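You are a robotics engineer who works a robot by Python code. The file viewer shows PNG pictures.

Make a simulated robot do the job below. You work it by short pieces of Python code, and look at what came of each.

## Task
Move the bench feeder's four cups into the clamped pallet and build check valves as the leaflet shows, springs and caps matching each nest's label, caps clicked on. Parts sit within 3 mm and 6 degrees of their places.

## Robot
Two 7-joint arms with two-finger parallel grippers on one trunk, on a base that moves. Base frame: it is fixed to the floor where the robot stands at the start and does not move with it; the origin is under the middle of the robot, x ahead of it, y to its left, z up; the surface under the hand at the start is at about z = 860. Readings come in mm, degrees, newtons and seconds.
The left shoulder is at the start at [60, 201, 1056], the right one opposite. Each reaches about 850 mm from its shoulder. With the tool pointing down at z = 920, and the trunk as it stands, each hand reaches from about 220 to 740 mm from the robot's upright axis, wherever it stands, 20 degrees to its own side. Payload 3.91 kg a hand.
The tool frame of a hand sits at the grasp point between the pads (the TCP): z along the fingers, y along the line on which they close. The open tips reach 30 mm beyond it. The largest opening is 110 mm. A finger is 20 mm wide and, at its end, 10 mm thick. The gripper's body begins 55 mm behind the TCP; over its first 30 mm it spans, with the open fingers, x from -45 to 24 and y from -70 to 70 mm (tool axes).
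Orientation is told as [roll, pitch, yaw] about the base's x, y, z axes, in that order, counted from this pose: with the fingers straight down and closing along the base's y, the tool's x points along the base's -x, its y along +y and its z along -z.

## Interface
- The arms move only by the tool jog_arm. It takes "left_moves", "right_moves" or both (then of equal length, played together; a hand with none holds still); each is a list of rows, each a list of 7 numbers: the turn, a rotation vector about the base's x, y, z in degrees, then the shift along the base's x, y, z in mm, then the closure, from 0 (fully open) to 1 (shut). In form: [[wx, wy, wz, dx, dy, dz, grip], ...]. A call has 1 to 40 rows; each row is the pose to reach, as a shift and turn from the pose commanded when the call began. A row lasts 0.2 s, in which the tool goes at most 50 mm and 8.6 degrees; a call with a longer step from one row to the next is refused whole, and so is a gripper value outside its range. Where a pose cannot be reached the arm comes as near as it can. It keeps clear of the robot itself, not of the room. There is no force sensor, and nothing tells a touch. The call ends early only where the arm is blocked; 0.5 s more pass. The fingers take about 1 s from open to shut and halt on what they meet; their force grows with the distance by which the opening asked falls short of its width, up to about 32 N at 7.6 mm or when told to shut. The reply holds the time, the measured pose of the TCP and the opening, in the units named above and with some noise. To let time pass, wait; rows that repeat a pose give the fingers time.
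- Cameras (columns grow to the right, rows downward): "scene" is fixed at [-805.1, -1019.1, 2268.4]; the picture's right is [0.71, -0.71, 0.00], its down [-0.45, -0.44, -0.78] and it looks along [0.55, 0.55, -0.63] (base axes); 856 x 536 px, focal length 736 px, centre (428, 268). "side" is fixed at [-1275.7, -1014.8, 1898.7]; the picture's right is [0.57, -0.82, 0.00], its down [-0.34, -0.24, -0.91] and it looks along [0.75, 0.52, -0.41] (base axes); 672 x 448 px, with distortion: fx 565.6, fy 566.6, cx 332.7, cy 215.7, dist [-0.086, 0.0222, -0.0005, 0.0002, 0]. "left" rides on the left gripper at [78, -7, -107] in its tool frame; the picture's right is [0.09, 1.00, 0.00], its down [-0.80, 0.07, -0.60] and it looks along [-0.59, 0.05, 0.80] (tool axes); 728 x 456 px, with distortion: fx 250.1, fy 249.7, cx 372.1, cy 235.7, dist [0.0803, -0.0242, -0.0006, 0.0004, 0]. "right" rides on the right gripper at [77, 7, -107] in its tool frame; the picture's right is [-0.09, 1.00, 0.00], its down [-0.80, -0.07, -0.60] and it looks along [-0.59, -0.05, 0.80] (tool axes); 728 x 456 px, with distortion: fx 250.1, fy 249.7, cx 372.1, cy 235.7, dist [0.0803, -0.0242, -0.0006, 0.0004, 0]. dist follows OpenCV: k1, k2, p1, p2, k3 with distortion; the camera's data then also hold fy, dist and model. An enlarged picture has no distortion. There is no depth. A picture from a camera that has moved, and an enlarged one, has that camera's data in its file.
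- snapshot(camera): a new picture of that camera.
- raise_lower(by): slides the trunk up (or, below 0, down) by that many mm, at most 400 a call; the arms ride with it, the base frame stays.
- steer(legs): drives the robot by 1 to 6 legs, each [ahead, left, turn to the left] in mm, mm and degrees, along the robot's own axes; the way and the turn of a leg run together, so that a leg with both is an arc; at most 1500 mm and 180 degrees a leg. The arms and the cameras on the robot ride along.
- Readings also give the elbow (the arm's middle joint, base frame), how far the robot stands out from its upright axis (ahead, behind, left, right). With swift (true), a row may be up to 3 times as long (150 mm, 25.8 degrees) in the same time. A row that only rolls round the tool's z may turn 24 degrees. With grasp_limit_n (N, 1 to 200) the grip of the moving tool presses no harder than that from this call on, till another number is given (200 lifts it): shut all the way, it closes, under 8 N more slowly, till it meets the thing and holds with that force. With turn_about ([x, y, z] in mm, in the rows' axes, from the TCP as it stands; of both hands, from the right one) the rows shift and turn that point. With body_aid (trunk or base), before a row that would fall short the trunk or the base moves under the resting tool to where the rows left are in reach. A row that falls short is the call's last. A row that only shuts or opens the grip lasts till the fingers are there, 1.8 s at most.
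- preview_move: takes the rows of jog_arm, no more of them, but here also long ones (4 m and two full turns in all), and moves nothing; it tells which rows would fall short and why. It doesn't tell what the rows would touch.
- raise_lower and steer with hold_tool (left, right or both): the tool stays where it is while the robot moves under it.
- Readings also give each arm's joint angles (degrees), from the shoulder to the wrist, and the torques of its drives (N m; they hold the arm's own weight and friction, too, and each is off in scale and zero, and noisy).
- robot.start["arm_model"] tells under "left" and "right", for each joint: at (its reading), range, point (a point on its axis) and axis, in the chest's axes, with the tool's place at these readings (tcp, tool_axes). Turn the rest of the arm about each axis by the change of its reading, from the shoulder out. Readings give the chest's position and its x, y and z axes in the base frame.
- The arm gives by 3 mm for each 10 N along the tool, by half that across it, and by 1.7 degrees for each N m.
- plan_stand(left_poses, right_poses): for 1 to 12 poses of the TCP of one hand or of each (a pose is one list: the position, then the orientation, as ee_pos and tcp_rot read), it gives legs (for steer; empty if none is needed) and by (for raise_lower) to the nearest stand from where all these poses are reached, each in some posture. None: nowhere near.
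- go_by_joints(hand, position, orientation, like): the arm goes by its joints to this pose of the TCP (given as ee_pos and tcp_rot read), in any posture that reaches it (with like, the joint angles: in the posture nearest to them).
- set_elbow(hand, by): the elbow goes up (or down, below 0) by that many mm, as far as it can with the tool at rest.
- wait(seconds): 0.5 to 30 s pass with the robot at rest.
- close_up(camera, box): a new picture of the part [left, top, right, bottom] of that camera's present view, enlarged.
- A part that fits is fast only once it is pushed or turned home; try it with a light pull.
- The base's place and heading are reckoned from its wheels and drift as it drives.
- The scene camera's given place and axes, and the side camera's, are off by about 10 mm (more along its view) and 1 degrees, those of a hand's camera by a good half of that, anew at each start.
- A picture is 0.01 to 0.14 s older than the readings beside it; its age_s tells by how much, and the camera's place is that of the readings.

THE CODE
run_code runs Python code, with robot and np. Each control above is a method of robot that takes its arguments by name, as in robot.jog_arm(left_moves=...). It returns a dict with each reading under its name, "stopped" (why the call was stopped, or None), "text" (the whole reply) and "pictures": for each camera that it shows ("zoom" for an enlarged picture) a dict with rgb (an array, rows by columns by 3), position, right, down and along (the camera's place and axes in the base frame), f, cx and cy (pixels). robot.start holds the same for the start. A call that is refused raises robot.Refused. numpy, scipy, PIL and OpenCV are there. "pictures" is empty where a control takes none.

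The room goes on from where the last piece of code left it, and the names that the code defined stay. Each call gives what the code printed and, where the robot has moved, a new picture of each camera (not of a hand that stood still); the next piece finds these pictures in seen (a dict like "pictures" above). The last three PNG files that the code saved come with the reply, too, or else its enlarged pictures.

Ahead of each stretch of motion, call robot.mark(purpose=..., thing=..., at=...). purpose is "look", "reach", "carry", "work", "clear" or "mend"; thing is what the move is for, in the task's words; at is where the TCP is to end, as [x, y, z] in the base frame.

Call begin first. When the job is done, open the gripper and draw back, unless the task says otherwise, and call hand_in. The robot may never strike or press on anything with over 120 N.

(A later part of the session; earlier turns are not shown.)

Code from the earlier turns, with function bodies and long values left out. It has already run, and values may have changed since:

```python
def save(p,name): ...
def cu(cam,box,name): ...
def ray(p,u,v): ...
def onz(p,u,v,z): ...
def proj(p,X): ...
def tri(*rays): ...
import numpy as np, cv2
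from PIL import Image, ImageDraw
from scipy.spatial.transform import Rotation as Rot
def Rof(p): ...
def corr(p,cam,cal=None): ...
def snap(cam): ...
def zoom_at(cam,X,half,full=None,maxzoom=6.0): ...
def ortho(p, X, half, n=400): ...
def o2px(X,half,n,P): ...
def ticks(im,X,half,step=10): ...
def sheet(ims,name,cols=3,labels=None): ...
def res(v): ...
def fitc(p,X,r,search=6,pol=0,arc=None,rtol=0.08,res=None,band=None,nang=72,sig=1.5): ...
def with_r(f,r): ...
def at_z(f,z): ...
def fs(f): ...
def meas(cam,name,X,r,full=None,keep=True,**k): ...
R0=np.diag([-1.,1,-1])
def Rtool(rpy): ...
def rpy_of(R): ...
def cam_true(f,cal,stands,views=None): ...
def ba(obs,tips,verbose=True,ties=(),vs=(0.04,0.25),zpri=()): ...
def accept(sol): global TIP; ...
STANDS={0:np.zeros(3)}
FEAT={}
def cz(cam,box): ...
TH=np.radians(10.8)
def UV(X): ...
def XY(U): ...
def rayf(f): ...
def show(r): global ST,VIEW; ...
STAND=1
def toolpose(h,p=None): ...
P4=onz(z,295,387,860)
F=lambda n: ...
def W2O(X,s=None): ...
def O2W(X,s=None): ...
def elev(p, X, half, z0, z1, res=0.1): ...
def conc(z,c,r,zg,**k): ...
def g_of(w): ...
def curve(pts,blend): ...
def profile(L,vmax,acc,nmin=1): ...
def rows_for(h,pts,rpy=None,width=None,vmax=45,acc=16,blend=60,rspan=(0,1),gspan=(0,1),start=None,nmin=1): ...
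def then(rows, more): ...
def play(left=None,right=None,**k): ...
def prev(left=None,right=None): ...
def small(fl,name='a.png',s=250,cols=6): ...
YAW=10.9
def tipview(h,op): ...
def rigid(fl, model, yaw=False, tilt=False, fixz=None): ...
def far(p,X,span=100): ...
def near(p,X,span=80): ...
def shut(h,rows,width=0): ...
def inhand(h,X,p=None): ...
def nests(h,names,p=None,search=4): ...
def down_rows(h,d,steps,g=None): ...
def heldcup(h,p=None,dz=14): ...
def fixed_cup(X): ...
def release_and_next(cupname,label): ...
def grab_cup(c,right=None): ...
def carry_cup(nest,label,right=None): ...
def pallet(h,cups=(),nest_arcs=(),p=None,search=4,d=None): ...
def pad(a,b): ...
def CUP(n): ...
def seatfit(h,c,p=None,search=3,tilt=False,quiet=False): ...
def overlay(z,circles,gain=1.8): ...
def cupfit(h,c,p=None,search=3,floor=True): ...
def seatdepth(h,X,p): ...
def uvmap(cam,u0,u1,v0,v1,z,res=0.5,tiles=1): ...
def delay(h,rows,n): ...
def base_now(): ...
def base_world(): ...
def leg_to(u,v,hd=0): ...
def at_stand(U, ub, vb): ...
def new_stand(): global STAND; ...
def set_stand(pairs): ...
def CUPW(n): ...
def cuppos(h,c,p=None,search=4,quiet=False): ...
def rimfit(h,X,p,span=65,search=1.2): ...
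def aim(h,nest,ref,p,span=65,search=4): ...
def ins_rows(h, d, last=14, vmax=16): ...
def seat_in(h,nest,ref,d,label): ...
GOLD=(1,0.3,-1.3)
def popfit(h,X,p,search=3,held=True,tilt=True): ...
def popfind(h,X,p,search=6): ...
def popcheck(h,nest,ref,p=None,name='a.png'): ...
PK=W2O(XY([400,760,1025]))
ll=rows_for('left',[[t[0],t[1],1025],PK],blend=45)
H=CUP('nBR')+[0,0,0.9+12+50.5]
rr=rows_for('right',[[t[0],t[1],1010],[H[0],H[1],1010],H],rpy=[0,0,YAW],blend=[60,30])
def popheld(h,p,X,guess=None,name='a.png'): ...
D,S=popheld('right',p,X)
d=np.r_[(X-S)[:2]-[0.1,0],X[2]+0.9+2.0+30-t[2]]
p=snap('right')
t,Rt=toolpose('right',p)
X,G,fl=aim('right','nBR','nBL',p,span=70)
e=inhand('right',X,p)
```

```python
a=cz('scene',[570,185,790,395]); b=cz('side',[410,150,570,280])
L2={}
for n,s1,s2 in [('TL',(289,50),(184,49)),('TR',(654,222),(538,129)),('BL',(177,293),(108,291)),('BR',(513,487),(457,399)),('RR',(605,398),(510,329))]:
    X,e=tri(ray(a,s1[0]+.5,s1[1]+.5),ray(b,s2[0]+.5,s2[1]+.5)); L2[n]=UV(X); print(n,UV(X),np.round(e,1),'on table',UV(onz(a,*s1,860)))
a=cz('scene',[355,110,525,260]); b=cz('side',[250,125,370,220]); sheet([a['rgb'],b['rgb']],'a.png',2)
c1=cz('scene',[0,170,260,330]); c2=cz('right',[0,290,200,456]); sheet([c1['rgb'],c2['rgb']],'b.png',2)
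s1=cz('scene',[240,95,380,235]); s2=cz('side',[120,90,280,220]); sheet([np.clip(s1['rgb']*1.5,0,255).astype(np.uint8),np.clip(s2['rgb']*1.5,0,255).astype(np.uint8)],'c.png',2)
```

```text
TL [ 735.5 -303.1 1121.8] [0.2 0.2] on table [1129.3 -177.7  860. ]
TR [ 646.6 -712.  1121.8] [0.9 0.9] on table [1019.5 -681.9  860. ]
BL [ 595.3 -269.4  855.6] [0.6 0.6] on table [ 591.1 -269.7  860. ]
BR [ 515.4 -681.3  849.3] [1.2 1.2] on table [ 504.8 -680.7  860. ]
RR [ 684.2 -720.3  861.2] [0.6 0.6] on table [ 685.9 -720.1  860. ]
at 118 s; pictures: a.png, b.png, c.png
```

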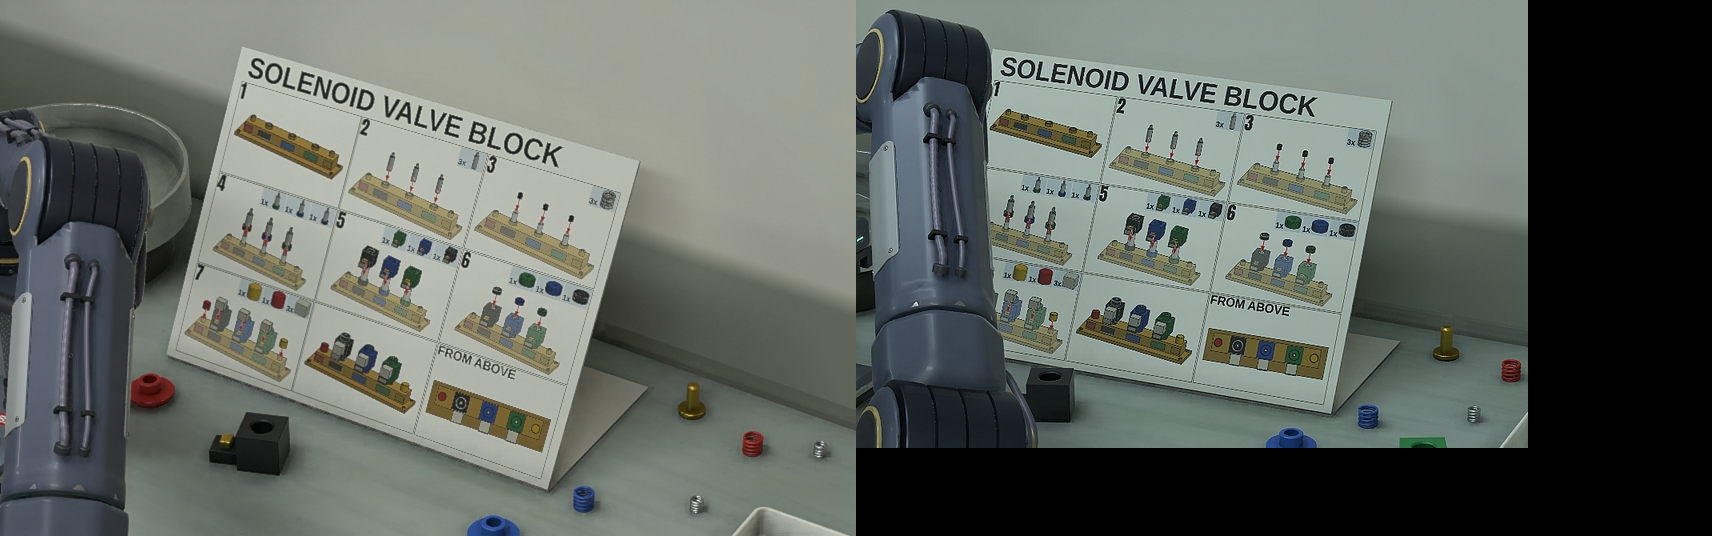

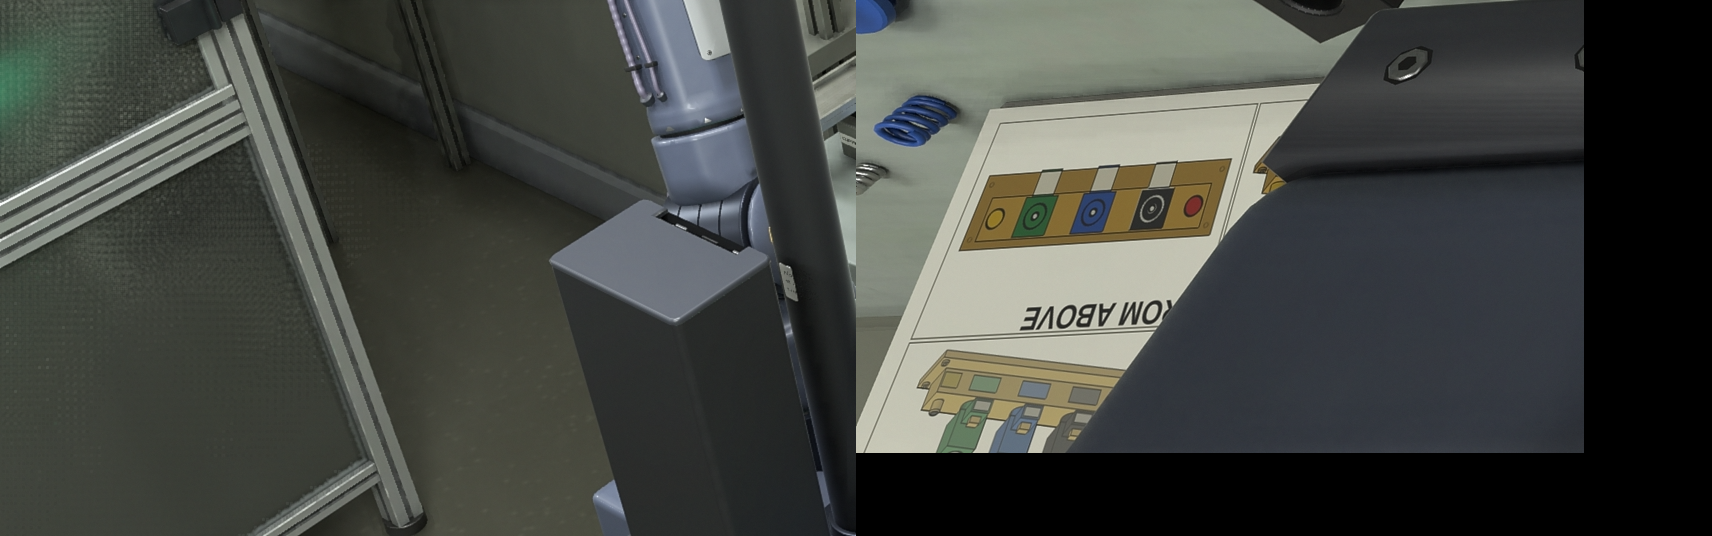

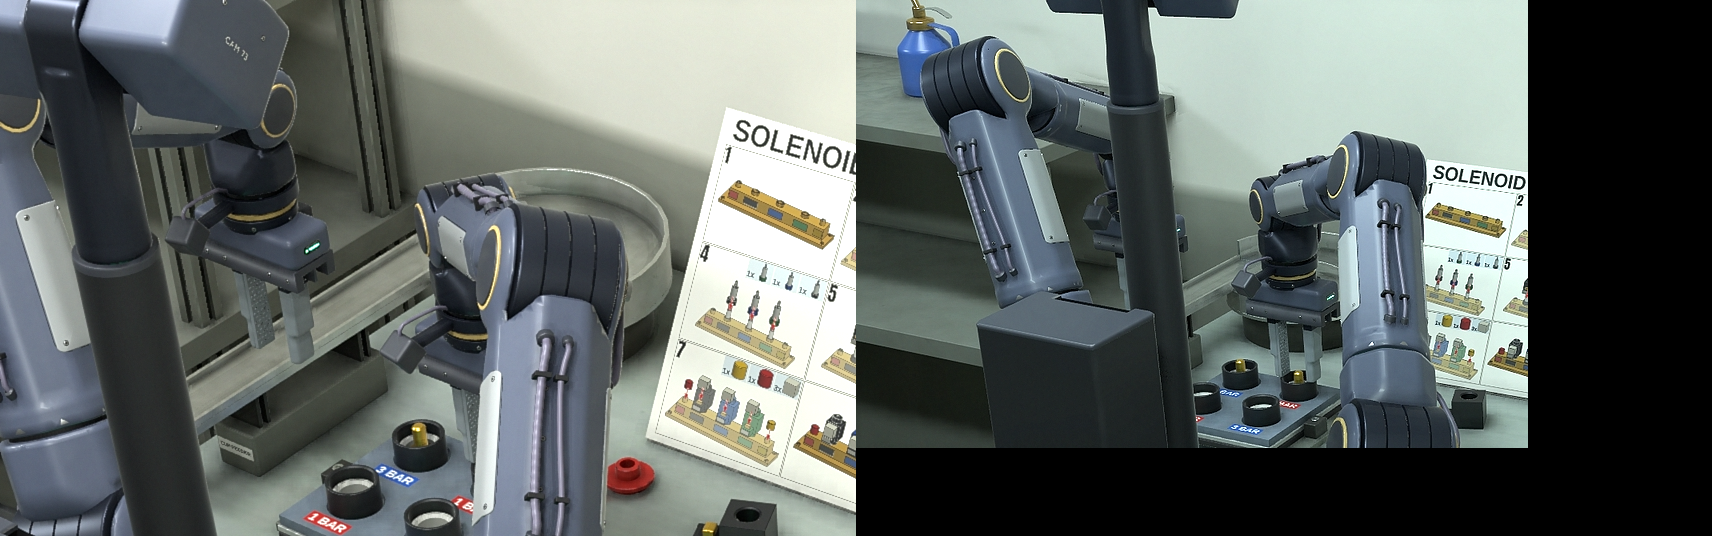

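```python
for n,s1,s2 in [('TL',(242,47),(137,49)),('TR',(639,160),(536,100)),('BR',(551,488),(477,414))]:
    X,e=tri(ray(a,s1[0]+.5,s1[1]+.5),ray(b,s2[0]+.5,s2[1]+.5)); print('L1',n,UV(X),np.round(e,1),UV(onz(a,*s1,1122 if n[0]=='T' else 860)))
print('L1 BL',UV(onz(a,167,354,860)))
print('skirting',UV(onz(c1,480,165,0)),UV(onz(c1,590,213,0)),UV(onz(c1,300,85,0)))
sc=snap('scene')
def locate(uv,z,kind):
    X=onz(sc,*uv,z); return X
fl=[]
for n,X,r,pol in [('P3',XY([816,82,863.7]),12.9,GOLD),('rc2',XY([785,-181,877.5]),7,-1),('rc1',XY([565,505,877.5]),7,-1),('bc2',XY([560,138,877.5]),7,-1),('bc1',F('bc1h'),7,-1),
   ('rs1',XY([460,165,876]),6.6,-1),('rs2',XY([792,8,876]),6.6,-1),('bs1',XY([635,94,876]),6.6,-1),('bs2',XY([285,-773,876]),6.6,-1)]:
    if n[1]=='c': X[2]=878.9
    f=meas('scene',n,X,r,full=sc,pol=pol,search=12,rtol=0.1,keep=False); fl.append(f); FEAT[n]=np.r_[f['C'],r]; print(n,UV(f['C']),round(f['r'],1))
small(fl,s=180,cols=5)
```

```text
L1 TL [ 764.7  550.6 1121.8] [0.3 0.3] [ 765.1  551.8 1122. ]
L1 TR [ 784.2  132.8 1121.5] [0.6 0.6] [ 784.4  134.  1122. ]
L1 BR [642.5 127.9 857.2] [0.1 0.1] [639.6 126.8 860. ]
L1 BL [619.6 548.6 860. ]
skirting [ 856.6 2359.1    0. ] [ 865.9 2095.6    0. ] [ 842.9 2828.8    0. ]
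P3 [811.2  80.4 863.7] 13.3
rc2 [ 773.5 -186.   878.9] 6.8
rc1 [555.6 517.  878.9] 6.7
bc2 [548.1 128.9 878.9] 6.7
bc1 [354.3 255.3 878.9] 6.7
rs1 [457.2 159.6 876. ] 6.7
rs2 [786.5   4.  876. ] 7.0
bs1 [631.5  88.3 876. ] 6.9
bs2 [ 284.  -773.4  876. ] 6.8
at 118 s; pictures: a.png
```

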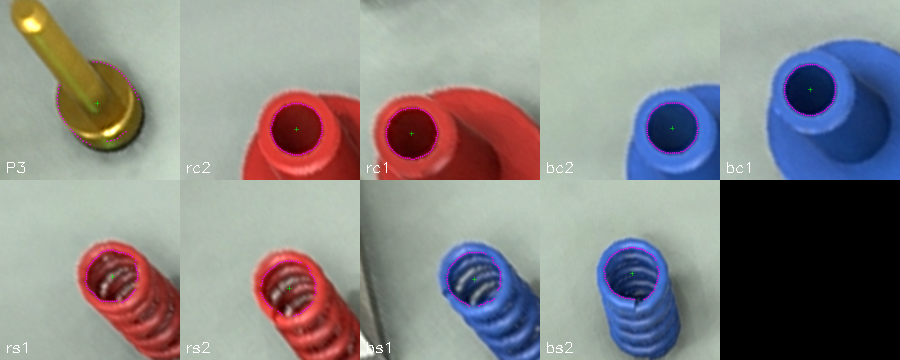

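```python
src14=r'''
AM=robot.start['arm_model']
def fk(h,q):
    m=AM[h]; R=np.eye(3); t=np.zeros(3); pts=[]; axs=[]
    for i in range(7):
        p=R@np.array(m['point'][i])+t; a=R@np.array(m['axis'][i]); a/=np.linalg.norm(a); pts.append(p); axs.append(a)
        Ri=Rot.from_rotvec(a*np.radians(q[i]-m['at'][i])).as_matrix(); R=Ri@R; t=Ri@(t-p)+p
    return R@np.array(m['tcp'])+t,R@np.array(m['tool_axes']).T,np.array(pts),np.array(axs)
def Rz(a): return Rot.from_euler('z',a,degrees=True).as_matrix()
def Rhand(az,tilt,flip=False):
    # fingers lean toward azimuth az by tilt; flip: camera on the far (upper) side
    R=Rz(az)@Rot.from_euler('y',-tilt,degrees=True).as_matrix()
    return R@(Rz(180) if flip else np.eye(3))@R0
def hand_spheres(op=36):
    S=[]
    for x in(-33,-9,14):
        for y in np.linspace(-58,58,6):
            for z in(-67,-98): S.append([x,y,z,14])
    for z in(-125,-150,-175): S.append([0,0,z,41])
    S+=[[88,0,-118,30],[60,0,-120,16],[72,0,-158,14]]
    for s in(-1,1):
        for z in(-45,-30,-15): S.append([0,s*(op/2+9),z,13])
        for z in(0,12,24): S.append([0,s*(op/2+6),z,10])
    return np.array(S,float)
HS=hand_spheres()
def arm_spheres(sh,el,wr):
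    S=[np.r_[sh+(el-sh)*k,50] for k in np.linspace(0.3,0.9,5)]+[np.r_[el,62]]+[np.r_[el+(wr-el)*k,46-8*k] for k in np.linspace(0.15,0.9,9)]+[np.r_[wr,47]]
    return np.array(S)
def d_rect(P,A,B,D):
    A,B,D=map(np.array,(A,B,D)); e1=B-A; l1=np.linalg.norm(e1); e1=e1/l1; e2=D-A; e2=e2-e1*(e2@e1); l2=np.linalg.norm(e2); e2=e2/l2
    Q=P-A; return np.linalg.norm(Q-np.clip(Q@e1,0,l1)[:,None]*e1-np.clip(Q@e2,0,l2)[:,None]*e2,axis=1)
def d_box(P,lo,hi): return np.linalg.norm(np.maximum(np.maximum(np.array(lo)-P,P-np.array(hi)),0),axis=1)
def env(S,table=True):
    P=S[:,:3]; r=S[:,3]
    d=dict(L2=d_rect(P,(591.,-270,860),(505.,-681,860),(735.,-303,1122)),L1=d_rect(P,(640.,127,860),(620.,549,860),(784.,134,1122)),wall=878-P[:,0],
      strut=d_box(P,(640,-420,858),(765,-385,1000)),tray=d_box(P,(565,-208,858),(700,-48,890)),gcoil=d_box(P,(510,-35,858),(590,45,898)))
    if table: d['table']=P[:,2]-858+np.where(r<11,100,0)
    return {k:float((v-r).min()) for k,v in d.items()}
def swivel_arm(h,base,zc,X,R,sw):
    s=1 if h=='left' else -1; sh=np.r_[base[:2],0]+Rz(base[2])@[59.1,201.4*s,0]+[0,0,zc]; wr=X-R[:,2]*205
    L=np.linalg.norm(wr-sh); a,b=338.0,312.0
    e=(wr-sh)/L; Lc=min(L,a+b-1); k=(a*a-b*b+Lc*Lc)/(2*Lc); hh=np.sqrt(a*a-k*k); up=np.array([0,0,1.])-e*e[2]; up/=np.linalg.norm(up); sd=np.cross(up,e)
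    return sh,sh+e*k+hh*(up*np.cos(np.radians(sw))+sd*np.sin(np.radians(sw))),wr,L
def clearance(h,base,zc,X,R,sw=0):
    sh,el,wr,L=swivel_arm(h,np.array(base,float),zc,np.array(X,float),R,sw)
    S=np.r_[arm_spheres(sh,el,wr),np.c_[HS[:,:3]@R.T+X,HS[:,3]]]
    return env(S),L
PLATE=np.array([[213,0],[213,27],[201,93],[176,160],[135,226],[-122,226],[-260,100]],float); PLATE=np.r_[PLATE,PLATE*[1,-1]]
def ub_max(hd,margin=25): return 252-margin-(PLATE@Rz(hd)[:2,:2].T)[:,0].max()
'''
exec(src14)
for h in('left','right'):
    t,R,pts,ax=fk(h,ST[h+'_joint angles']); print(h,np.linalg.norm(pts[3]-pts[1]),np.linalg.norm(pts[5]-pts[3]),np.linalg.norm(t-pts[5]), Rz(ST['robot x, y, heading'][2])@t+ST['chest position'],ST[h+'_ee_pos'])
FEAT['P4']=np.r_[O2W(P4,1)[:2]+[-2,0],863.7,12.9]; print(UV(F('P4')))
def search(h,G,hds,tilts,azs,vbs,flip,Lmax=632,zcs=(1056,)):
    out=[]
    for hd in hds:
        ub=ub_max(hd)
        for tl in tilts:
            best=None
            for az in azs:
                R=Rhand(az,tl,flip); X=np.array(G)-R[:,2]*30
                for vb in vbs:
                  for zc in zcs:
                    sh,el,wr,L=swivel_arm(h,np.array([ub,vb,hd]),zc,X,R,0)
                    if L>Lmax: continue
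                    c,L=clearance(h,(ub,vb,hd),zc,X,R); m=min(c.values())
                    if best is None or m>best[0]: best=(m,az,vb,zc,L,min(c,key=c.get))
            if best: print(h,'hd',hd,'ub %.0f'%ub,'tilt',tl,'clear %.0f az %d vb %d zc %d L %.0f %s'%best)
G4=UV(F('P4'))+[0,0,15]; G3=UV(F('P3'))+[0,0,15]
for fl_ in(False,True):
    print('P4 flip',fl_); search('left',G4,(0,-45,-70,-90),(20,30,40,50,60),range(-100,-19,10),range(-280,200,30),fl_)
print('P4 right'); search('right',G4,(0,60,90),(30,40,50,60),range(-100,-19,10),range(-280,200,30),True)
```

```text
left 338.0554245669324 312.06002570780686 205.00004972814895 [ 255.1  821.9 1026.8] [256.0, 821.1, 1024.9]
right 338.04132896309255 312.1004489506688 205.10012204207416 [338.9 645.8 951.2] [338.7, 645.9, 949.6]
[ 814.  -356.8  863.7]
P4 flip False
left hd 0 ub 14 tilt 50 clear -4 az -40 vb -280 zc 1056 L 625 L2
left hd 0 ub 14 tilt 60 clear -12 az -40 vb -280 zc 1056 L 606 table
left hd -45 ub -28 tilt 20 clear -16 az -60 vb -280 zc 1056 L 629 L2
left hd -45 ub -28 tilt 30 clear 2 az -60 vb -280 zc 1056 L 605 strut
left hd -45 ub -28 tilt 40 clear 17 az -60 vb -280 zc 1056 L 584 strut
left hd -45 ub -28 tilt 50 clear 14 az -70 vb -280 zc 1056 L 597 wall
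left hd -45 ub -28 tilt 60 clear -12 az -80 vb -280 zc 1056 L 626 table
left hd -70 ub -32 tilt 20 clear -7 az -70 vb -130 zc 1056 L 632 L2
left hd -70 ub -32 tilt 30 clear 2 az -60 vb -280 zc 1056 L 578 strut
left hd -70 ub -32 tilt 40 clear 17 az -60 vb -280 zc 1056 L 562 strut
left hd -70 ub -32 tilt 50 clear 14 az -70 vb -280 zc 1056 L 581 wall
left hd -70 ub -32 tilt 60 clear -12 az -80 vb -280 zc 1056 L 614 table
left hd -90 ub 1 tilt 20 clear -4 az -70 vb -10 zc 1056 L 623 wall
left hd -90 ub 1 tilt 30 clear 2 az -60 vb -220 zc 1056 L 554 strut
left hd -90 ub 1 tilt 40 clear 17 az -60 vb -280 zc 1056 L 548 strut
left hd -90 ub 1 tilt 50 clear 14 az -70 vb -280 zc 1056 L 571 wall
left hd -90 ub 1 tilt 60 clear -12 az -90 vb -220 zc 1056 L 627 table
P4 flip True
left hd 0 ub 14 tilt 50 clear -4 az -40 vb -280 zc 1056 L 625 L2
left hd 0 ub 14 tilt 60 clear 22 az -50 vb -280 zc 1056 L 625 strut
left hd -45 ub -28 tilt 20 clear -16 az -60 vb -280 zc 1056 L 629 L2
left hd -45 ub -28 tilt 30 clear 9 az -60 vb -220 zc 1056 L 615 L2
left hd -45 ub -28 tilt 40 clear 23 az -60 vb -280 zc 1056 L 584 strut
left hd -45 ub -28 tilt 50 clear 23 az -60 vb -280 zc 1056 L 569 strut
left hd -45 ub -28 tilt 60 clear 23 az -60 vb -280 zc 1056 L 560 strut
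left hd -70 ub -32 tilt 20 clear -7 az -80 vb -190 zc 1056 L 632 L2
left hd -70 ub -32 tilt 30 clear 9 az -60 vb -160 zc 1056 L 588 L2
left hd -70 ub -32 tilt 40 clear 23 az -60 vb -280 zc 1056 L 562 strut
left hd -70 ub -32 tilt 50 clear 23 az -60 vb -280 zc 1056 L 551 strut
left hd -70 ub -32 tilt 60 clear 23 az -60 vb -280 zc 1056 L 545 strut
left hd -90 ub 1 tilt 20 clear -2 az -70 vb -10 zc 1056 L 623 L2
left hd -90 ub 1 tilt 30 clear 9 az -60 vb -70 zc 1056 L 568 L2
left hd -90 ub 1 tilt 40 clear 23 az -60 vb -280 zc 1056 L 548 strut
left hd -90 ub 1 tilt 50 clear 23 az -60 vb -280 zc 1056 L 540 strut
left hd -90 ub 1 tilt 60 clear 23 az -60 vb -280 zc 1056 L 537 strut
P4 right
right hd 0 ub 14 tilt 30 clear -42 az -20 vb -130 zc 1056 L 631 L2
right hd 0 ub 14 tilt 40 clear -14 az -40 vb -130 zc 1056 L 629 L2
right hd 0 ub 14 tilt 50 clear 22 az -50 vb -100 zc 1056 L 631 L2
right hd 0 ub 14 tilt 60 clear 22 az -50 vb -130 zc 1056 L 627 strut
right hd 60 ub -36 tilt 30 clear 9 az -60 vb -70 zc 1056 L 603 L2
right hd 60 ub -36 tilt 40 clear 23 az -60 vb -280 zc 1056 L 580 strut
right hd 60 ub -36 tilt 50 clear 23 az -60 vb -280 zc 1056 L 572 strut
right hd 60 ub -36 tilt 60 clear 23 az -60 vb -280 zc 1056 L 568 strut
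right hd 90 ub 1 tilt 30 clear 9 az -60 vb -190 zc 1056 L 567 L2
right hd 90 ub 1 tilt 40 clear 23 az -60 vb -280 zc 1056 L 536 strut
right hd 90 ub 1 tilt 50 clear 23 az -60 vb -280 zc 1056 L 523 strut
right hd 90 ub 1 tilt 60 clear 23 az -60 vb -280 zc 1056 L 515 strut
at 118 s; pictures: none, as the robot has not moved
```

```python
def search2(h,G,hds,tilts,azs,vbs,flip,Lmax=615,margin=25):
    for hd in hds:
        ub=ub_max(hd,margin)
        for tl in tilts:
            best=None
            for az in azs:
                R=Rhand(az,tl,flip); X=np.array(G)-R[:,2]*30
                for vb in vbs:
                    sh,el,wr,L=swivel_arm(h,np.array([ub,vb,hd]),1056,X,R,0)
                    if L>Lmax: continue
                    c,L=clearance(h,(ub,vb,hd),1056,X,R); c.pop('strut'); m=min(c.values()); sc_=m-L*0.02
                    if best is None or sc_>best[0]: best=(sc_,m,az,vb,L,{k:int(v) for k,v in c.items() if v<45})
            if best: print(' ',h,'hd',hd,'ub %.0f'%ub,'tilt',tl,'clear %.0f az %d vb %d L %.0f %s'%best[1:])
print('P3'); search2('left',G3,(-20,-30,-45),(15,25,35,45),range(-10,71,10),range(-220,100,30),False)
print('P3 flip'); search2('left',G3,(-20,-30),(25,35,45),range(-10,71,10),range(-220,100,30),True)
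print('P4'); search2('right',G4,(20,30,45),(35,40,45,50),range(-80,-29,5),range(-220,100,30),True)
print('P4 noflip'); search2('right',G4,(30,45),(35,40,45),range(-80,-29,5),range(-220,100,30),False)
print('rs2'); search2('left',UV(F('rs2'))-[0,0,6],(0,-20,-30),(10,20,30,40),range(-20,41,10),range(-220,100,30),False)
print('rc2'); search2('right',UV(F('rc2'))-[0,0,6],(0,20,30,45,80),(0,10,20,30,40),range(-60,41,10),range(-220,300,30),False)
```

```text
P3
  left hd -20 ub 6 tilt 25 clear 23 az 40 vb -160 L 605 {'L1': 22, 'wall': 24}
  left hd -20 ub 6 tilt 35 clear 27 az 50 vb -190 L 594 {'L1': 37, 'wall': 26, 'tray': 30, 'table': 44}
  left hd -20 ub 6 tilt 45 clear 21 az 30 vb -160 L 537 {'L1': 20, 'tray': 24, 'table': 33}
  left hd -30 ub -5 tilt 15 clear 20 az 10 vb -70 L 607 {'L1': 19, 'wall': 36}
  left hd -30 ub -5 tilt 25 clear 23 az 40 vb -130 L 590 {'L1': 22, 'wall': 24}
  left hd -30 ub -5 tilt 35 clear 27 az 50 vb -160 L 578 {'L1': 37, 'wall': 26, 'tray': 30, 'table': 44}
  left hd -30 ub -5 tilt 45 clear 21 az 30 vb -160 L 521 {'L1': 20, 'tray': 24, 'table': 33}
  left hd -45 ub -28 tilt 15 clear 20 az 10 vb -40 L 597 {'L1': 19, 'wall': 36}
  left hd -45 ub -28 tilt 25 clear 23 az 40 vb -70 L 580 {'L1': 22, 'wall': 24}
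  left hd -45 ub -28 tilt 35 clear 27 az 50 vb -130 L 569 {'L1': 37, 'wall': 26, 'tray': 30, 'table': 44}
  left hd -45 ub -28 tilt 45 clear 21 az 30 vb -100 L 511 {'L1': 20, 'tray': 24, 'table': 33}
P3 flip
  left hd -20 ub 6 tilt 25 clear 24 az 40 vb -160 L 605 {'L1': 25, 'wall': 23}
  left hd -20 ub 6 tilt 35 clear 37 az 50 vb -190 L 594 {'L1': 44, 'wall': 36, 'table': 44}
  left hd -20 ub 6 tilt 45 clear 40 az 50 vb -220 L 574 {'wall': 41, 'table': 39}
  left hd -30 ub -5 tilt 25 clear 26 az 50 vb -130 L 602 {'L1': 35, 'wall': 25}
  left hd -30 ub -5 tilt 35 clear 37 az 50 vb -160 L 578 {'L1': 44, 'wall': 36, 'table': 44}
  left hd -30 ub -5 tilt 45 clear 40 az 50 vb -190 L 558 {'wall': 41, 'table': 39}
P4
  right hd 20 ub 6 tilt 35 clear 8 az -55 vb -70 L 606 {'L2': 8, 'wall': 27, 'table': 44}
  right hd 20 ub 6 tilt 40 clear 26 az -60 vb -70 L 608 {'L2': 28, 'wall': 25, 'table': 42}
  right hd 20 ub 6 tilt 45 clear 29 az -60 vb -40 L 600 {'L2': 39, 'wall': 29, 'table': 39}
  right hd 20 ub 6 tilt 50 clear 34 az -55 vb -40 L 581 {'L2': 34, 'wall': 36, 'table': 36}
  right hd 30 ub -5 tilt 35 clear 19 az -60 vb -40 L 603 {'L2': 18, 'wall': 21, 'table': 44}
  right hd 30 ub -5 tilt 40 clear 26 az -60 vb -70 L 592 {'L2': 29, 'wall': 25, 'table': 42}
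  right hd 30 ub -5 tilt 45 clear 29 az -60 vb -70 L 585 {'L2': 39, 'wall': 29, 'table': 39}
  right hd 30 ub -5 tilt 50 clear 34 az -55 vb -70 L 565 {'L2': 34, 'wall': 36, 'table': 36}
  right hd 45 ub -28 tilt 35 clear 19 az -60 vb -100 L 592 {'L2': 18, 'wall': 21, 'table': 44}
  right hd 45 ub -28 tilt 40 clear 26 az -60 vb -130 L 583 {'L2': 29, 'wall': 25, 'table': 42}
  right hd 45 ub -28 tilt 45 clear 29 az -60 vb -100 L 575 {'L2': 39, 'wall': 29, 'table': 39}
  right hd 45 ub -28 tilt 50 clear 34 az -55 vb -100 L 555 {'L2': 34, 'wall': 36, 'table': 36}
P4 noflip
  right hd 30 ub -5 tilt 35 clear 14 az -60 vb -100 L 600 {'L2': 16, 'wall': 14, 'tray': 40, 'table': 44}
  right hd 30 ub -5 tilt 40 clear 18 az -55 vb -100 L 581 {'L2': 18, 'wall': 23, 'tray': 22, 'table': 42}
  right hd 30 ub -5 tilt 45 clear 17 az -65 vb -70 L 597 {'wall': 16, 'tray': 23, 'table': 33}
  right hd 45 ub -28 tilt 35 clear 14 az -60 vb -130 L 591 {'L2': 17, 'wall': 14, 'tray': 40, 'table': 44}
  right hd 45 ub -28 tilt 40 clear 18 az -55 vb -130 L 571 {'L2': 18, 'wall': 23, 'tray': 22, 'table': 42}
  right hd 45 ub -28 tilt 45 clear 17 az -65 vb -100 L 588 {'wall': 16, 'tray': 23, 'table': 33}
rs2
  left hd 0 ub 14 tilt 30 clear 38 az 0 vb -190 L 596 {'gcoil': 42, 'table': 37}
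  left hd 0 ub 14 tilt 40 clear 24 az -20 vb -160 L 572 {'L1': 30, 'tray': 36, 'gcoil': 24, 'table': 33}
  left hd -20 ub 6 tilt 20 clear 41 az 0 vb -160 L 576 {'table': 41}
  left hd -20 ub 6 tilt 30 clear 38 az 0 vb -160 L 539 {'gcoil': 42, 'table': 37}
  left hd -20 ub 6 tilt 40 clear 24 az -20 vb -100 L 514 {'L1': 30, 'tray': 36, 'gcoil': 24, 'table': 33}
  left hd -30 ub -5 tilt 10 clear 43 az 0 vb -130 L 601 {'table': 43}
  left hd -30 ub -5 tilt 20 clear 41 az 0 vb -130 L 561 {'table': 41}
  left hd -30 ub -5 tilt 30 clear 38 az 0 vb -130 L 523 {'gcoil': 42, 'table': 37}
  left hd -30 ub -5 tilt 40 clear 24 az -20 vb -100 L 498 {'L1': 30, 'tray': 36, 'gcoil': 24, 'table': 33}
rc2
  right hd 0 ub 14 tilt 30 clear 37 az 10 vb -10 L 585 {'L2': 39, 'tray': 37, 'table': 40}
  right hd 0 ub 14 tilt 40 clear 10 az 10 vb -10 L 552 {'L2': 32, 'tray': 10, 'table': 36}
  right hd 20 ub 6 tilt 10 clear 46 az 0 vb -10 L 604 {}
  right hd 20 ub 6 tilt 20 clear 44 az 0 vb -10 L 564 {'table': 44}
  right hd 20 ub 6 tilt 30 clear 37 az 10 vb -40 L 528 {'L2': 39, 'tray': 37, 'table': 40}
  right hd 20 ub 6 tilt 40 clear 10 az 10 vb -40 L 494 {'L2': 32, 'tray': 10, 'table': 36}
  right hd 30 ub -5 tilt 10 clear 46 az 0 vb -40 L 588 {}
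  right hd 30 ub -5 tilt 20 clear 44 az 0 vb -40 L 548 {'table': 44}
  right hd 30 ub -5 tilt 30 clear 37 az 10 vb -70 L 512 {'L2': 39, 'tray': 37, 'table': 40}
  right hd 30 ub -5 tilt 40 clear 10 az 10 vb -70 L 478 {'L2': 32, 'tray': 10, 'table': 36}
  right hd 45 ub -28 tilt 10 clear 46 az 0 vb -100 L 579 {}
  right hd 45 ub -28 tilt 20 clear 44 az 0 vb -100 L 539 {'table': 44}
  right hd 45 ub -28 tilt 30 clear 37 az 10 vb -100 L 502 {'L2': 39, 'tray': 37, 'table': 40}
  right hd 45 ub -28 tilt 40 clear 10 az 10 vb -100 L 469 {'L2': 32, 'tray': 10, 'table': 36}
  right hd 80 ub -19 tilt 0 clear 47 az -10 vb -220 L 586 {}
  right hd 80 ub -19 tilt 10 clear 46 az 0 vb -220 L 545 {}
  right hd 80 ub -19 tilt 20 clear 44 az 0 vb -220 L 505 {'table': 44}
  right hd 80 ub -19 tilt 30 clear 37 az 10 vb -220 L 469 {'L2': 39, 'tray': 37, 'table': 40}
  right hd 80 ub -19 tilt 40 clear 10 az 10 vb -220 L 435 {'L2': 32, 'tray': 10, 'table': 36}
at 118 s; pictures: none, as the robot has not moved
```

```python
src15=r'''
THd=np.degrees(TH)
def RU2O(R): return Rz(THd-STANDS[STAND][2])@R
def U2O(U): return W2O(XY(U))
def O2U(X): return UV(O2W(X))
def RO2U(R): return Rz(STANDS[STAND][2]-THd)@R
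def at_stand2(U,R,ub,vb,hd):
    b=base_now(); M=Rz(b[2]-hd); return M@(np.array(U,float)-[ub,vb,0])+[b[0],b[1],0],M@R
def check(h,rows,sws=(-25,0,25),start=None,skip=('strut',)):
    t,Rt=start or toolpose(h); (ub,vb),hd=base_world(); worst={}; Lm=0
    for i,m in enumerate(rows):
        X=O2U(t+np.array(m[3:6])); R=RO2U(Rot.from_rotvec(m[:3],degrees=True).as_matrix()@Rt)
        for sw in sws:
            c,L=clearance(h,(ub,vb,hd),ST['chest position'][2],X,R,sw); Lm=max(Lm,L)
            for k,v in c.items():
                if v<worst.get(k,(1e9,))[0]: worst[k]=(int(v),i,sw)
    print(h,'clearances',{k:v for k,v in worst.items() if v[0]<60},'max reach %.0f'%Lm,'rows',len(rows))
def swivel_now(h):
    t,R,pts,ax=fk(h,ST[h+'_joint angles']); sh,el,wr=pts[1],pts[3],pts[5]; e=(wr-sh)/np.linalg.norm(wr-sh); up=np.array([0,0,1.])-e*e[2]; up/=np.linalg.norm(up); sd=np.cross(up,e)
    return float(np.degrees(np.arctan2((el-sh)@sd,(el-sh)@up)))
'''
exec(src15)
print(swivel_now('left'),swivel_now('right'))
S4=(-4,-55,25); S3=(0,-165,-22)
R4=Rhand(-58,47,True); R3=Rhand(50,35,True)
t,_=toolpose('right'); PR,RR=at_stand2([560,-150,1010],Rhand(-45,47,True),*S4)
rr=rows_for('right',[[t[0],t[1],1015],PR],rpy=RR,blend=40,rspan=(0.12,1))
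PL,RL=at_stand2([545,-10,1025],R3,*S3)
ll=rows_for('left',[PL],rpy=RL); ll=delay('left',ll,3)
print(O2U(PR),O2U(PL),len(rr),len(ll),np.round(rr[-1],0),np.round(ll[-1],0))
check('right',rr); check('left',ll)
r=robot.preview_move(left_moves=pad(ll,rr)[0],right_moves=pad(ll,rr)[1]); print(r)
```

```text
21.713905848611937 -19.306743263936642
[ 463.2   66.9 1010. ] [ 436.8  739.1 1025. ] 20 20 [ -50.   22.  102.  103. -495.   60.    1.] [  28.   30. -104.   40.  -13.    0.    1.]
right clearances {} max reach 572 rows 20
left clearances {} max reach 431 rows 20
{'stopped': None, 'text': 'every row is in reach', 'every row is in reach': '', 'pictures': {}}
at 118 s; pictures: scene, side
```

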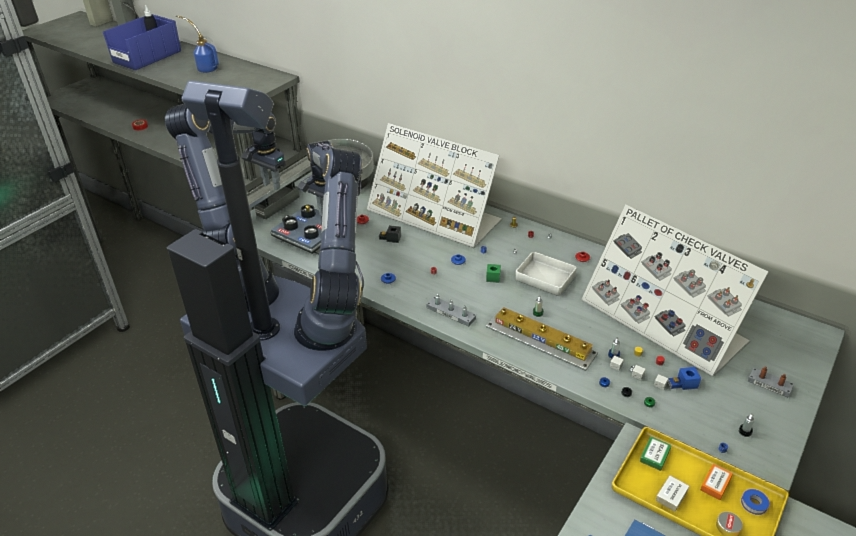

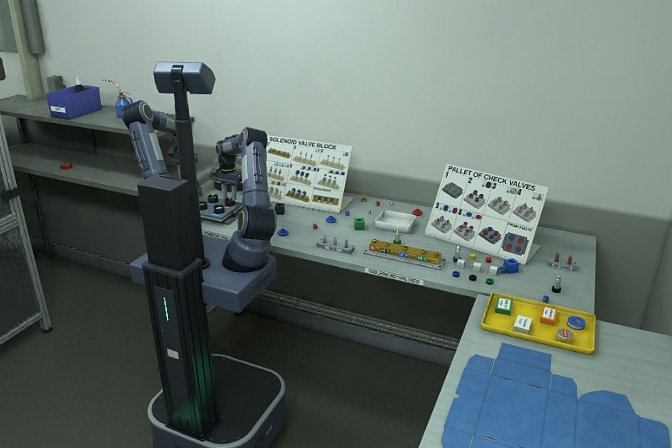

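```python
robot.mark(purpose='reach',thing='poppet behind the leaflet',at=(F('P4')+[0,0,35]).tolist())
play(left=ll,right=rr)
print('swivel',swivel_now('left'),swivel_now('right'))
lg=leg_to(*S4); print(lg)
r=robot.steer(legs=[lg]); show(r); new_stand(); print(base_world())
```

```text
t=122.8 stopped=None base [-79.1, 384.9, 10.6] chestz 1056.8
  left [297.4, 807.2, 1025.7] [0.0, 35.1, -97.6] open 35.4 q [8.2, 16.7, 12.9, 109.7, -66.9, 65.8, -69.5]
  right [443.6, 150.0, 1009.9] [0.2, 46.7, 120.8] open 35.5 q [-8.0, 24.9, -0.6, 111.1, -77.9, 67.2, -55.7]
swivel 25.5254089566659 -20.361908626003647
[-92.83380412200965, -438.23182037283095, 24.772468034972313]
t=129.8 stopped=stopped in leg 1: the robot was blocked (the scanner: something stands in the base's way); the commanded pose is now the measured one base [-3.2, -37.4, 34.0] chestz 1056.2
  left [176.0, 499.8, 1024.7] [0.0, 35.0, -74.1] open 35.4 q [8.3, 16.6, 12.8, 109.9, -67.0, 65.7, -69.4]
  right [570.9, -46.0, 1009.0] [0.1, 46.6, 143.8] open 35.5 q [-8.0, 24.8, -0.6, 111.1, -77.9, 67.2, -55.6]
(array([-10.4, -39.6]), np.float64(23.62753196502769))
at 130 s; pictures: scene, right, left, side
```

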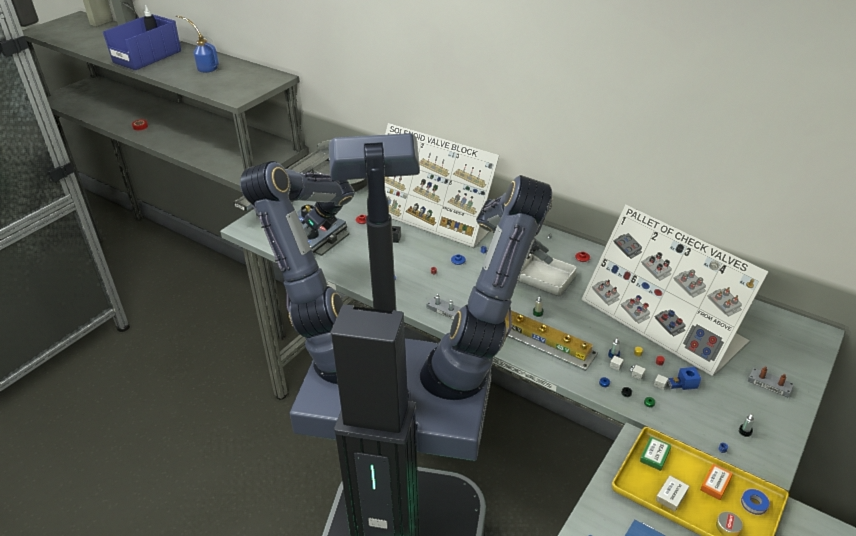

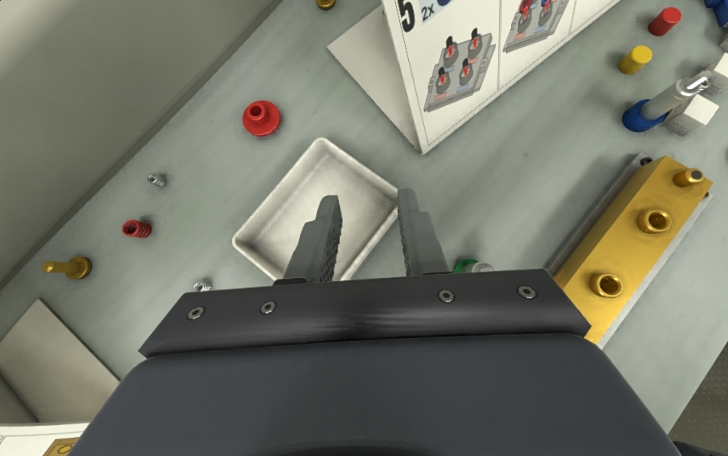

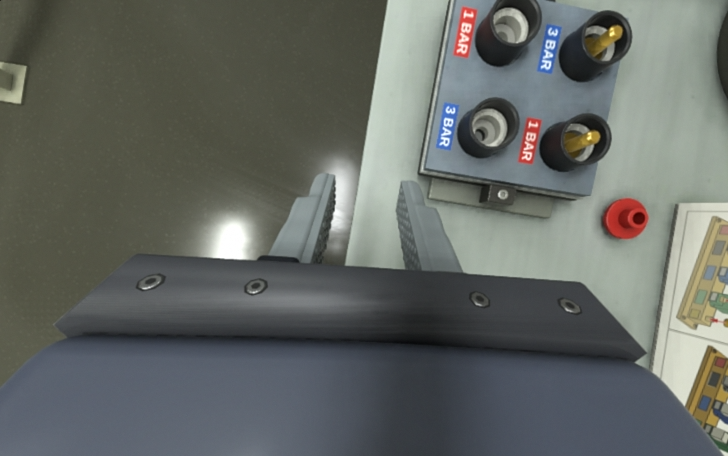

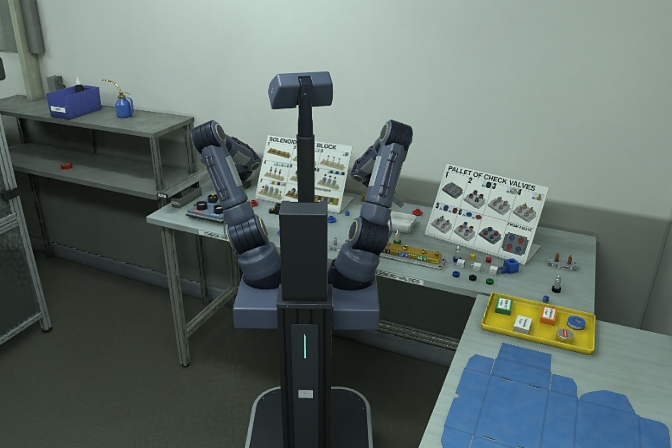

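```python
print(r['text'][:400])
pr=snap('right'); pl=snap('left')
f1=meas('right','rc2',W2O(F('rc2')),6.9,full=pr,pol=-1,search=14,rtol=0.04,keep=False); print(fs(f1),W2O(F('rc2')))
f2=meas('left','rc1',W2O(F('rc1')),6.9,full=pl,pol=-1,search=14,rtol=0.04,keep=False); print(fs(f2),W2O(F('rc1')))
X,fl=cuppos('left',CUP('nFR'),pl,search=12)
set_stand([(f1['C'],F('rc2')),(f2['C'],F('rc1')),(X,CUPW('nFR'))])
a=cz('scene',[400,320,540,480]); b=cz('side',[310,240,420,340])
sheet([np.clip(a['rgb']*1.6,0,255).astype(np.uint8),np.clip(b['rgb']*1.6,0,255).astype(np.uint8)],'a.png',2)
small([f1,f2]+fl,'b.png')
```

```text
clock: 129.8
left_ee_pos: [176.0, 499.8, 1024.7]
left_tcp_rot: [0.0, 35.0, -74.1]
left_opening: 35.4
left_joint angles: [8.3, 16.6, 12.8, 109.9, -67.0, 65.7, -69.4]
left_joint torques: [-2.66, -9.98, 2.62, -4.74, -0.53, 0.3, 0.0]
left_elbow: [-53.2, 319.3, 1355.6]
right_ee_pos: [570.9, -46.0, 1009.0]
right_tcp_rot: [0.1, 46.6, 143.8]
right_opening: 35.5
right_joint angles: [-8.0, 24.8, -0.6, 111.1
C=[798.2, -44.38, 878.9] r=6.96 rms=0.03 n=72 [794.3 -40.2 878.9]
C=[451.9, 609.15, 878.9] r=6.91 rms=0.04 n=72 [453.4 612.1 878.9]
cup [255.43, 626.41, 916.64] rms 0.07 n 55
stand 6 [-3.13, 3.64, 0.13] res [1.4, -1.9, -0.6, 1.2, -0.8, 0.7, -0.8] base uv (array([-11.7, -32.8]), np.float64(23.32724087861231))
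at 130 s; pictures: a.png, b.png
```

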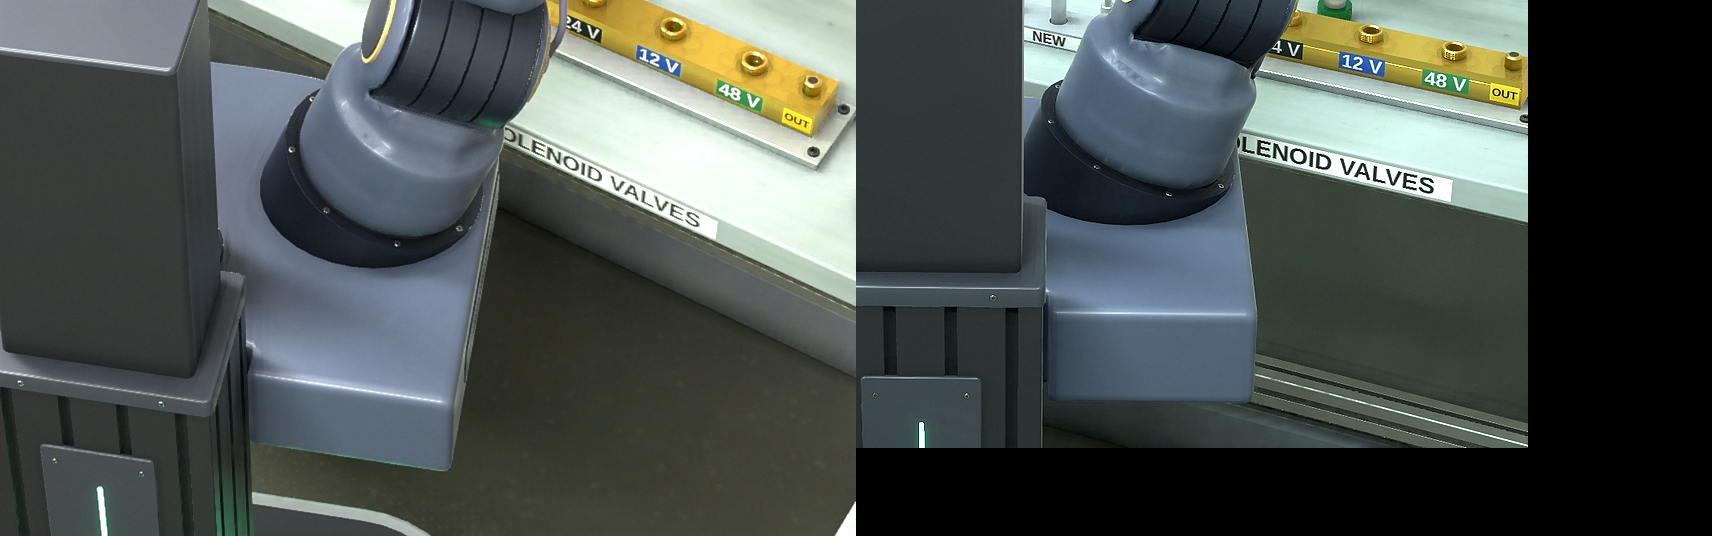

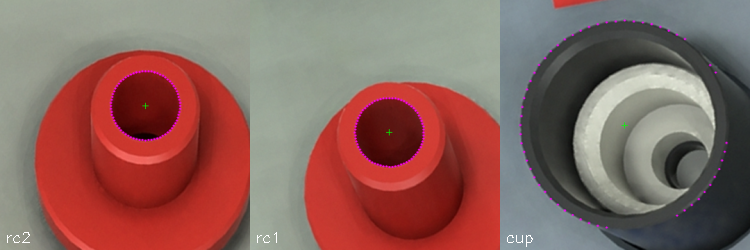

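```python
im=np.asarray(pr['rgb']).astype(np.uint8).copy()
def line(im,p,A,B,col):
    P=np.array([U2O(np.array(A)+(np.array(B)-np.array(A))*k) for k in np.linspace(0,1,40)])
    ok=((P-p['position'])@p['along'])>0.45*np.linalg.norm(P-p['position'],axis=1)
    for u,v in np.atleast_2d(proj(p,P[ok])): cv2.circle(im,(int(u),int(v)),1,col,-1)
line(im,pr,(591.,-270,860),(735.,-303,1122),(255,0,255)); line(im,pr,(591.,-270,860),(505.,-681,860),(255,0,255)); line(im,pr,(870.,-500,858),(870.,200,858),(255,255,0)); line(im,pr,(640.,127,860),(784.,134,1122),(255,0,255))
for n in('P4','P3','rs2'): cv2.drawMarker(im,tuple(int(x) for x in proj(pr,W2O(F(n)))),(0,255,0),0,7)
z=cz('right',[250,0,450,125]); sheet([im,z['rgb']],'a.png',2)
G4=UV(F('P4'))+[0,0,22]; T4=G4-R4[:,2]*30; PRE=T4-R4[:,2]*45+[0,0,25]
print(T4,PRE)
rr=rows_for('right',[U2O([715,-205,1000]),U2O(PRE)],rpy=RU2O(R4),blend=50,vmax=35,acc=10,rspan=(0,0.7))
check('right',rr,sws=(-30,-15,0,10),skip=()); prev(right=rr)
st=(U2O(PRE),RU2O(R4)); r2=rows_for('right',[U2O(T4)],start=st,vmax=15,acc=5); check('right',r2,sws=(-30,-15,0,10),start=st); prev(right=then(rr,r2))
```

```text
[ 802.4 -338.2  906.2] [ 784.9 -310.2  961.8]
right clearances {'L2': (-2, 11, 10), 'wall': (50, 11, -30), 'strut': (37, 11, -30)} max reach 585 rows 12
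preview: every row is in reach
right clearances {'L2': (0, 0, 10), 'wall': (33, 6, -30), 'strut': (22, 5, -30), 'table': (45, 6, -30)} max reach 601 rows 7
preview: every row is in reach
at 130 s; pictures: scene, side, a.png
```

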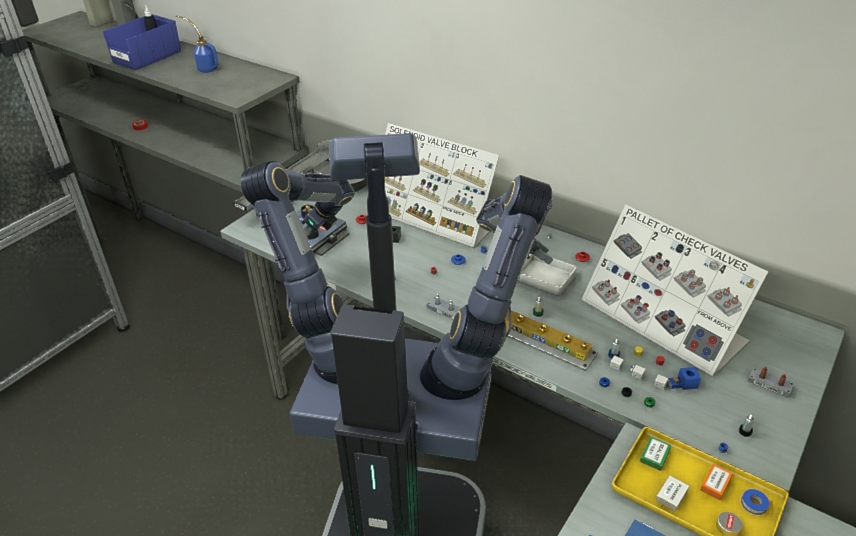

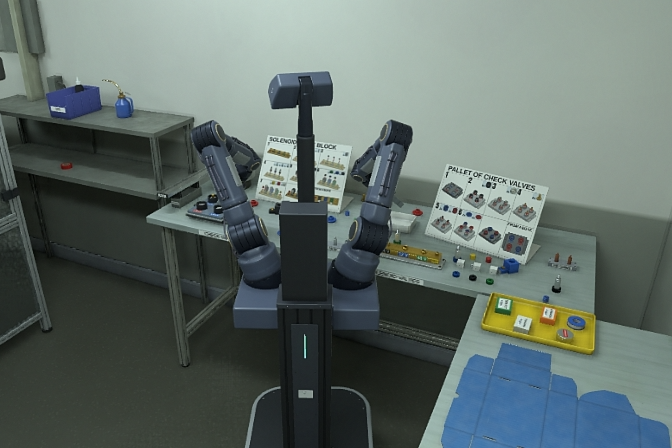

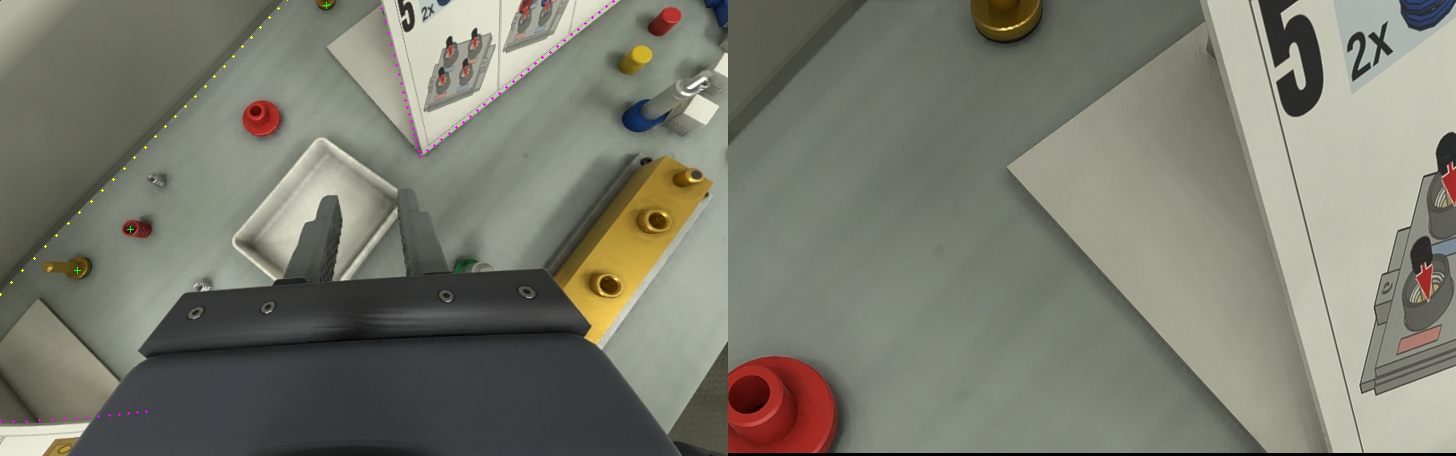

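```python
(ub,vb),hd=base_world()
def cl(X,R,sws=(-30,-10)):
    w={}
    for sw in sws:
        c,L=clearance('right',(ub,vb,hd),1056,np.array(X,float),R,sw)
        for k,v in c.items(): w[k]=min(w.get(k,999),v)
    return {k:int(v) for k,v in w.items() if v<60},int(L)
for az in(-52,-58,-64):
    for tl in(47,52):
        R=Rhand(az,tl,True); T=G4-R[:,2]*30; a=np.array([np.cos(np.radians(az)),np.sin(np.radians(az)),0])
        print(az,tl,'grasp',cl(T,R),'| back 45 up 12',cl(T-a*45+[0,0,12],R),'| back100',cl(T-a*100+[12,8,25],R),'| back160',cl(T-a*160+[10,8,45],R))
```

```text
-52 47 grasp ({'L2': 21, 'wall': 37, 'strut': 22, 'table': 45}, 586) | back 45 up 12 ({'L2': 6, 'strut': 42, 'tray': 56, 'table': 57}, 558) | back100 ({'L2': 19, 'tray': 48}, 539) | back160 ({'tray': 41}, 509)
-52 52 grasp ({'L2': 27, 'wall': 38, 'strut': 22, 'table': 42}, 578) | back 45 up 12 ({'L2': 5, 'strut': 42, 'tray': 48, 'table': 54}, 550) | back100 ({'L2': 22, 'tray': 40}, 532) | back160 ({'tray': 41}, 503)
-58 47 grasp ({'L2': 35, 'wall': 33, 'strut': 22, 'table': 45}, 600) | back 45 up 12 ({'L2': 14, 'wall': 57, 'strut': 47, 'tray': 55, 'table': 57}, 577) | back100 ({'L2': 36, 'tray': 48}, 564) | back160 ({'tray': 39}, 542)
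-58 52 grasp ({'L2': 41, 'wall': 36, 'strut': 22, 'table': 42}, 594) | back 45 up 12 ({'L2': 16, 'strut': 47, 'tray': 47, 'table': 54}, 570) | back100 ({'L2': 40, 'tray': 40}, 559) | back160 ({'tray': 39}, 537)
-64 47 grasp ({'L2': 43, 'wall': 24, 'strut': 23, 'table': 45}, 616) | back 45 up 12 ({'L2': 26, 'wall': 44, 'strut': 52, 'tray': 53, 'table': 57}, 597) | back100 ({'L2': 54, 'wall': 56, 'tray': 48}, 591) | back160 ({'tray': 44}, 575)
-64 52 grasp ({'L2': 45, 'wall': 27, 'strut': 23, 'table': 42}, 611) | back 45 up 12 ({'L2': 30, 'wall': 47, 'strut': 52, 'tray': 44, 'table': 54}, 592) | back100 ({'L2': 58, 'wall': 59, 'tray': 40}, 587) | back160 ({'tray': 43}, 572)
at 130 s; pictures: none, as the robot has not moved
```

```python
R4=Rhand(-60,50,True); T4=G4-R4[:,2]*30; PRE=T4+[-7,26,22]
rr=rows_for('right',[U2O([750,-175,965]),U2O(T4+[-12,85,30]),U2O(PRE)],rpy=RU2O(R4),blend=[60,30],vmax=35,acc=9,rspan=(0,0.6))
check('right',rr,sws=(-30,-15,0),skip=()); prev(right=rr)
st=(U2O(PRE),RU2O(R4)); r2=rows_for('right',[U2O(T4+[-2,5,14]),U2O(T4)],start=st,vmax=10,acc=4,blend=10); check('right',r2,sws=(-30,-15,0),start=st)
```

```text
right clearances {'L2': (24, 13, -30), 'wall': (39, 12, -30), 'strut': (39, 13, -30), 'tray': (52, 10, -30)} max reach 595 rows 14
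preview: every row is in reach
right clearances {'L2': (25, 0, -30), 'wall': (32, 4, -30), 'strut': (22, 5, -30), 'table': (43, 5, -30)} max reach 602 rows 6
at 130 s; pictures: scene, side
```

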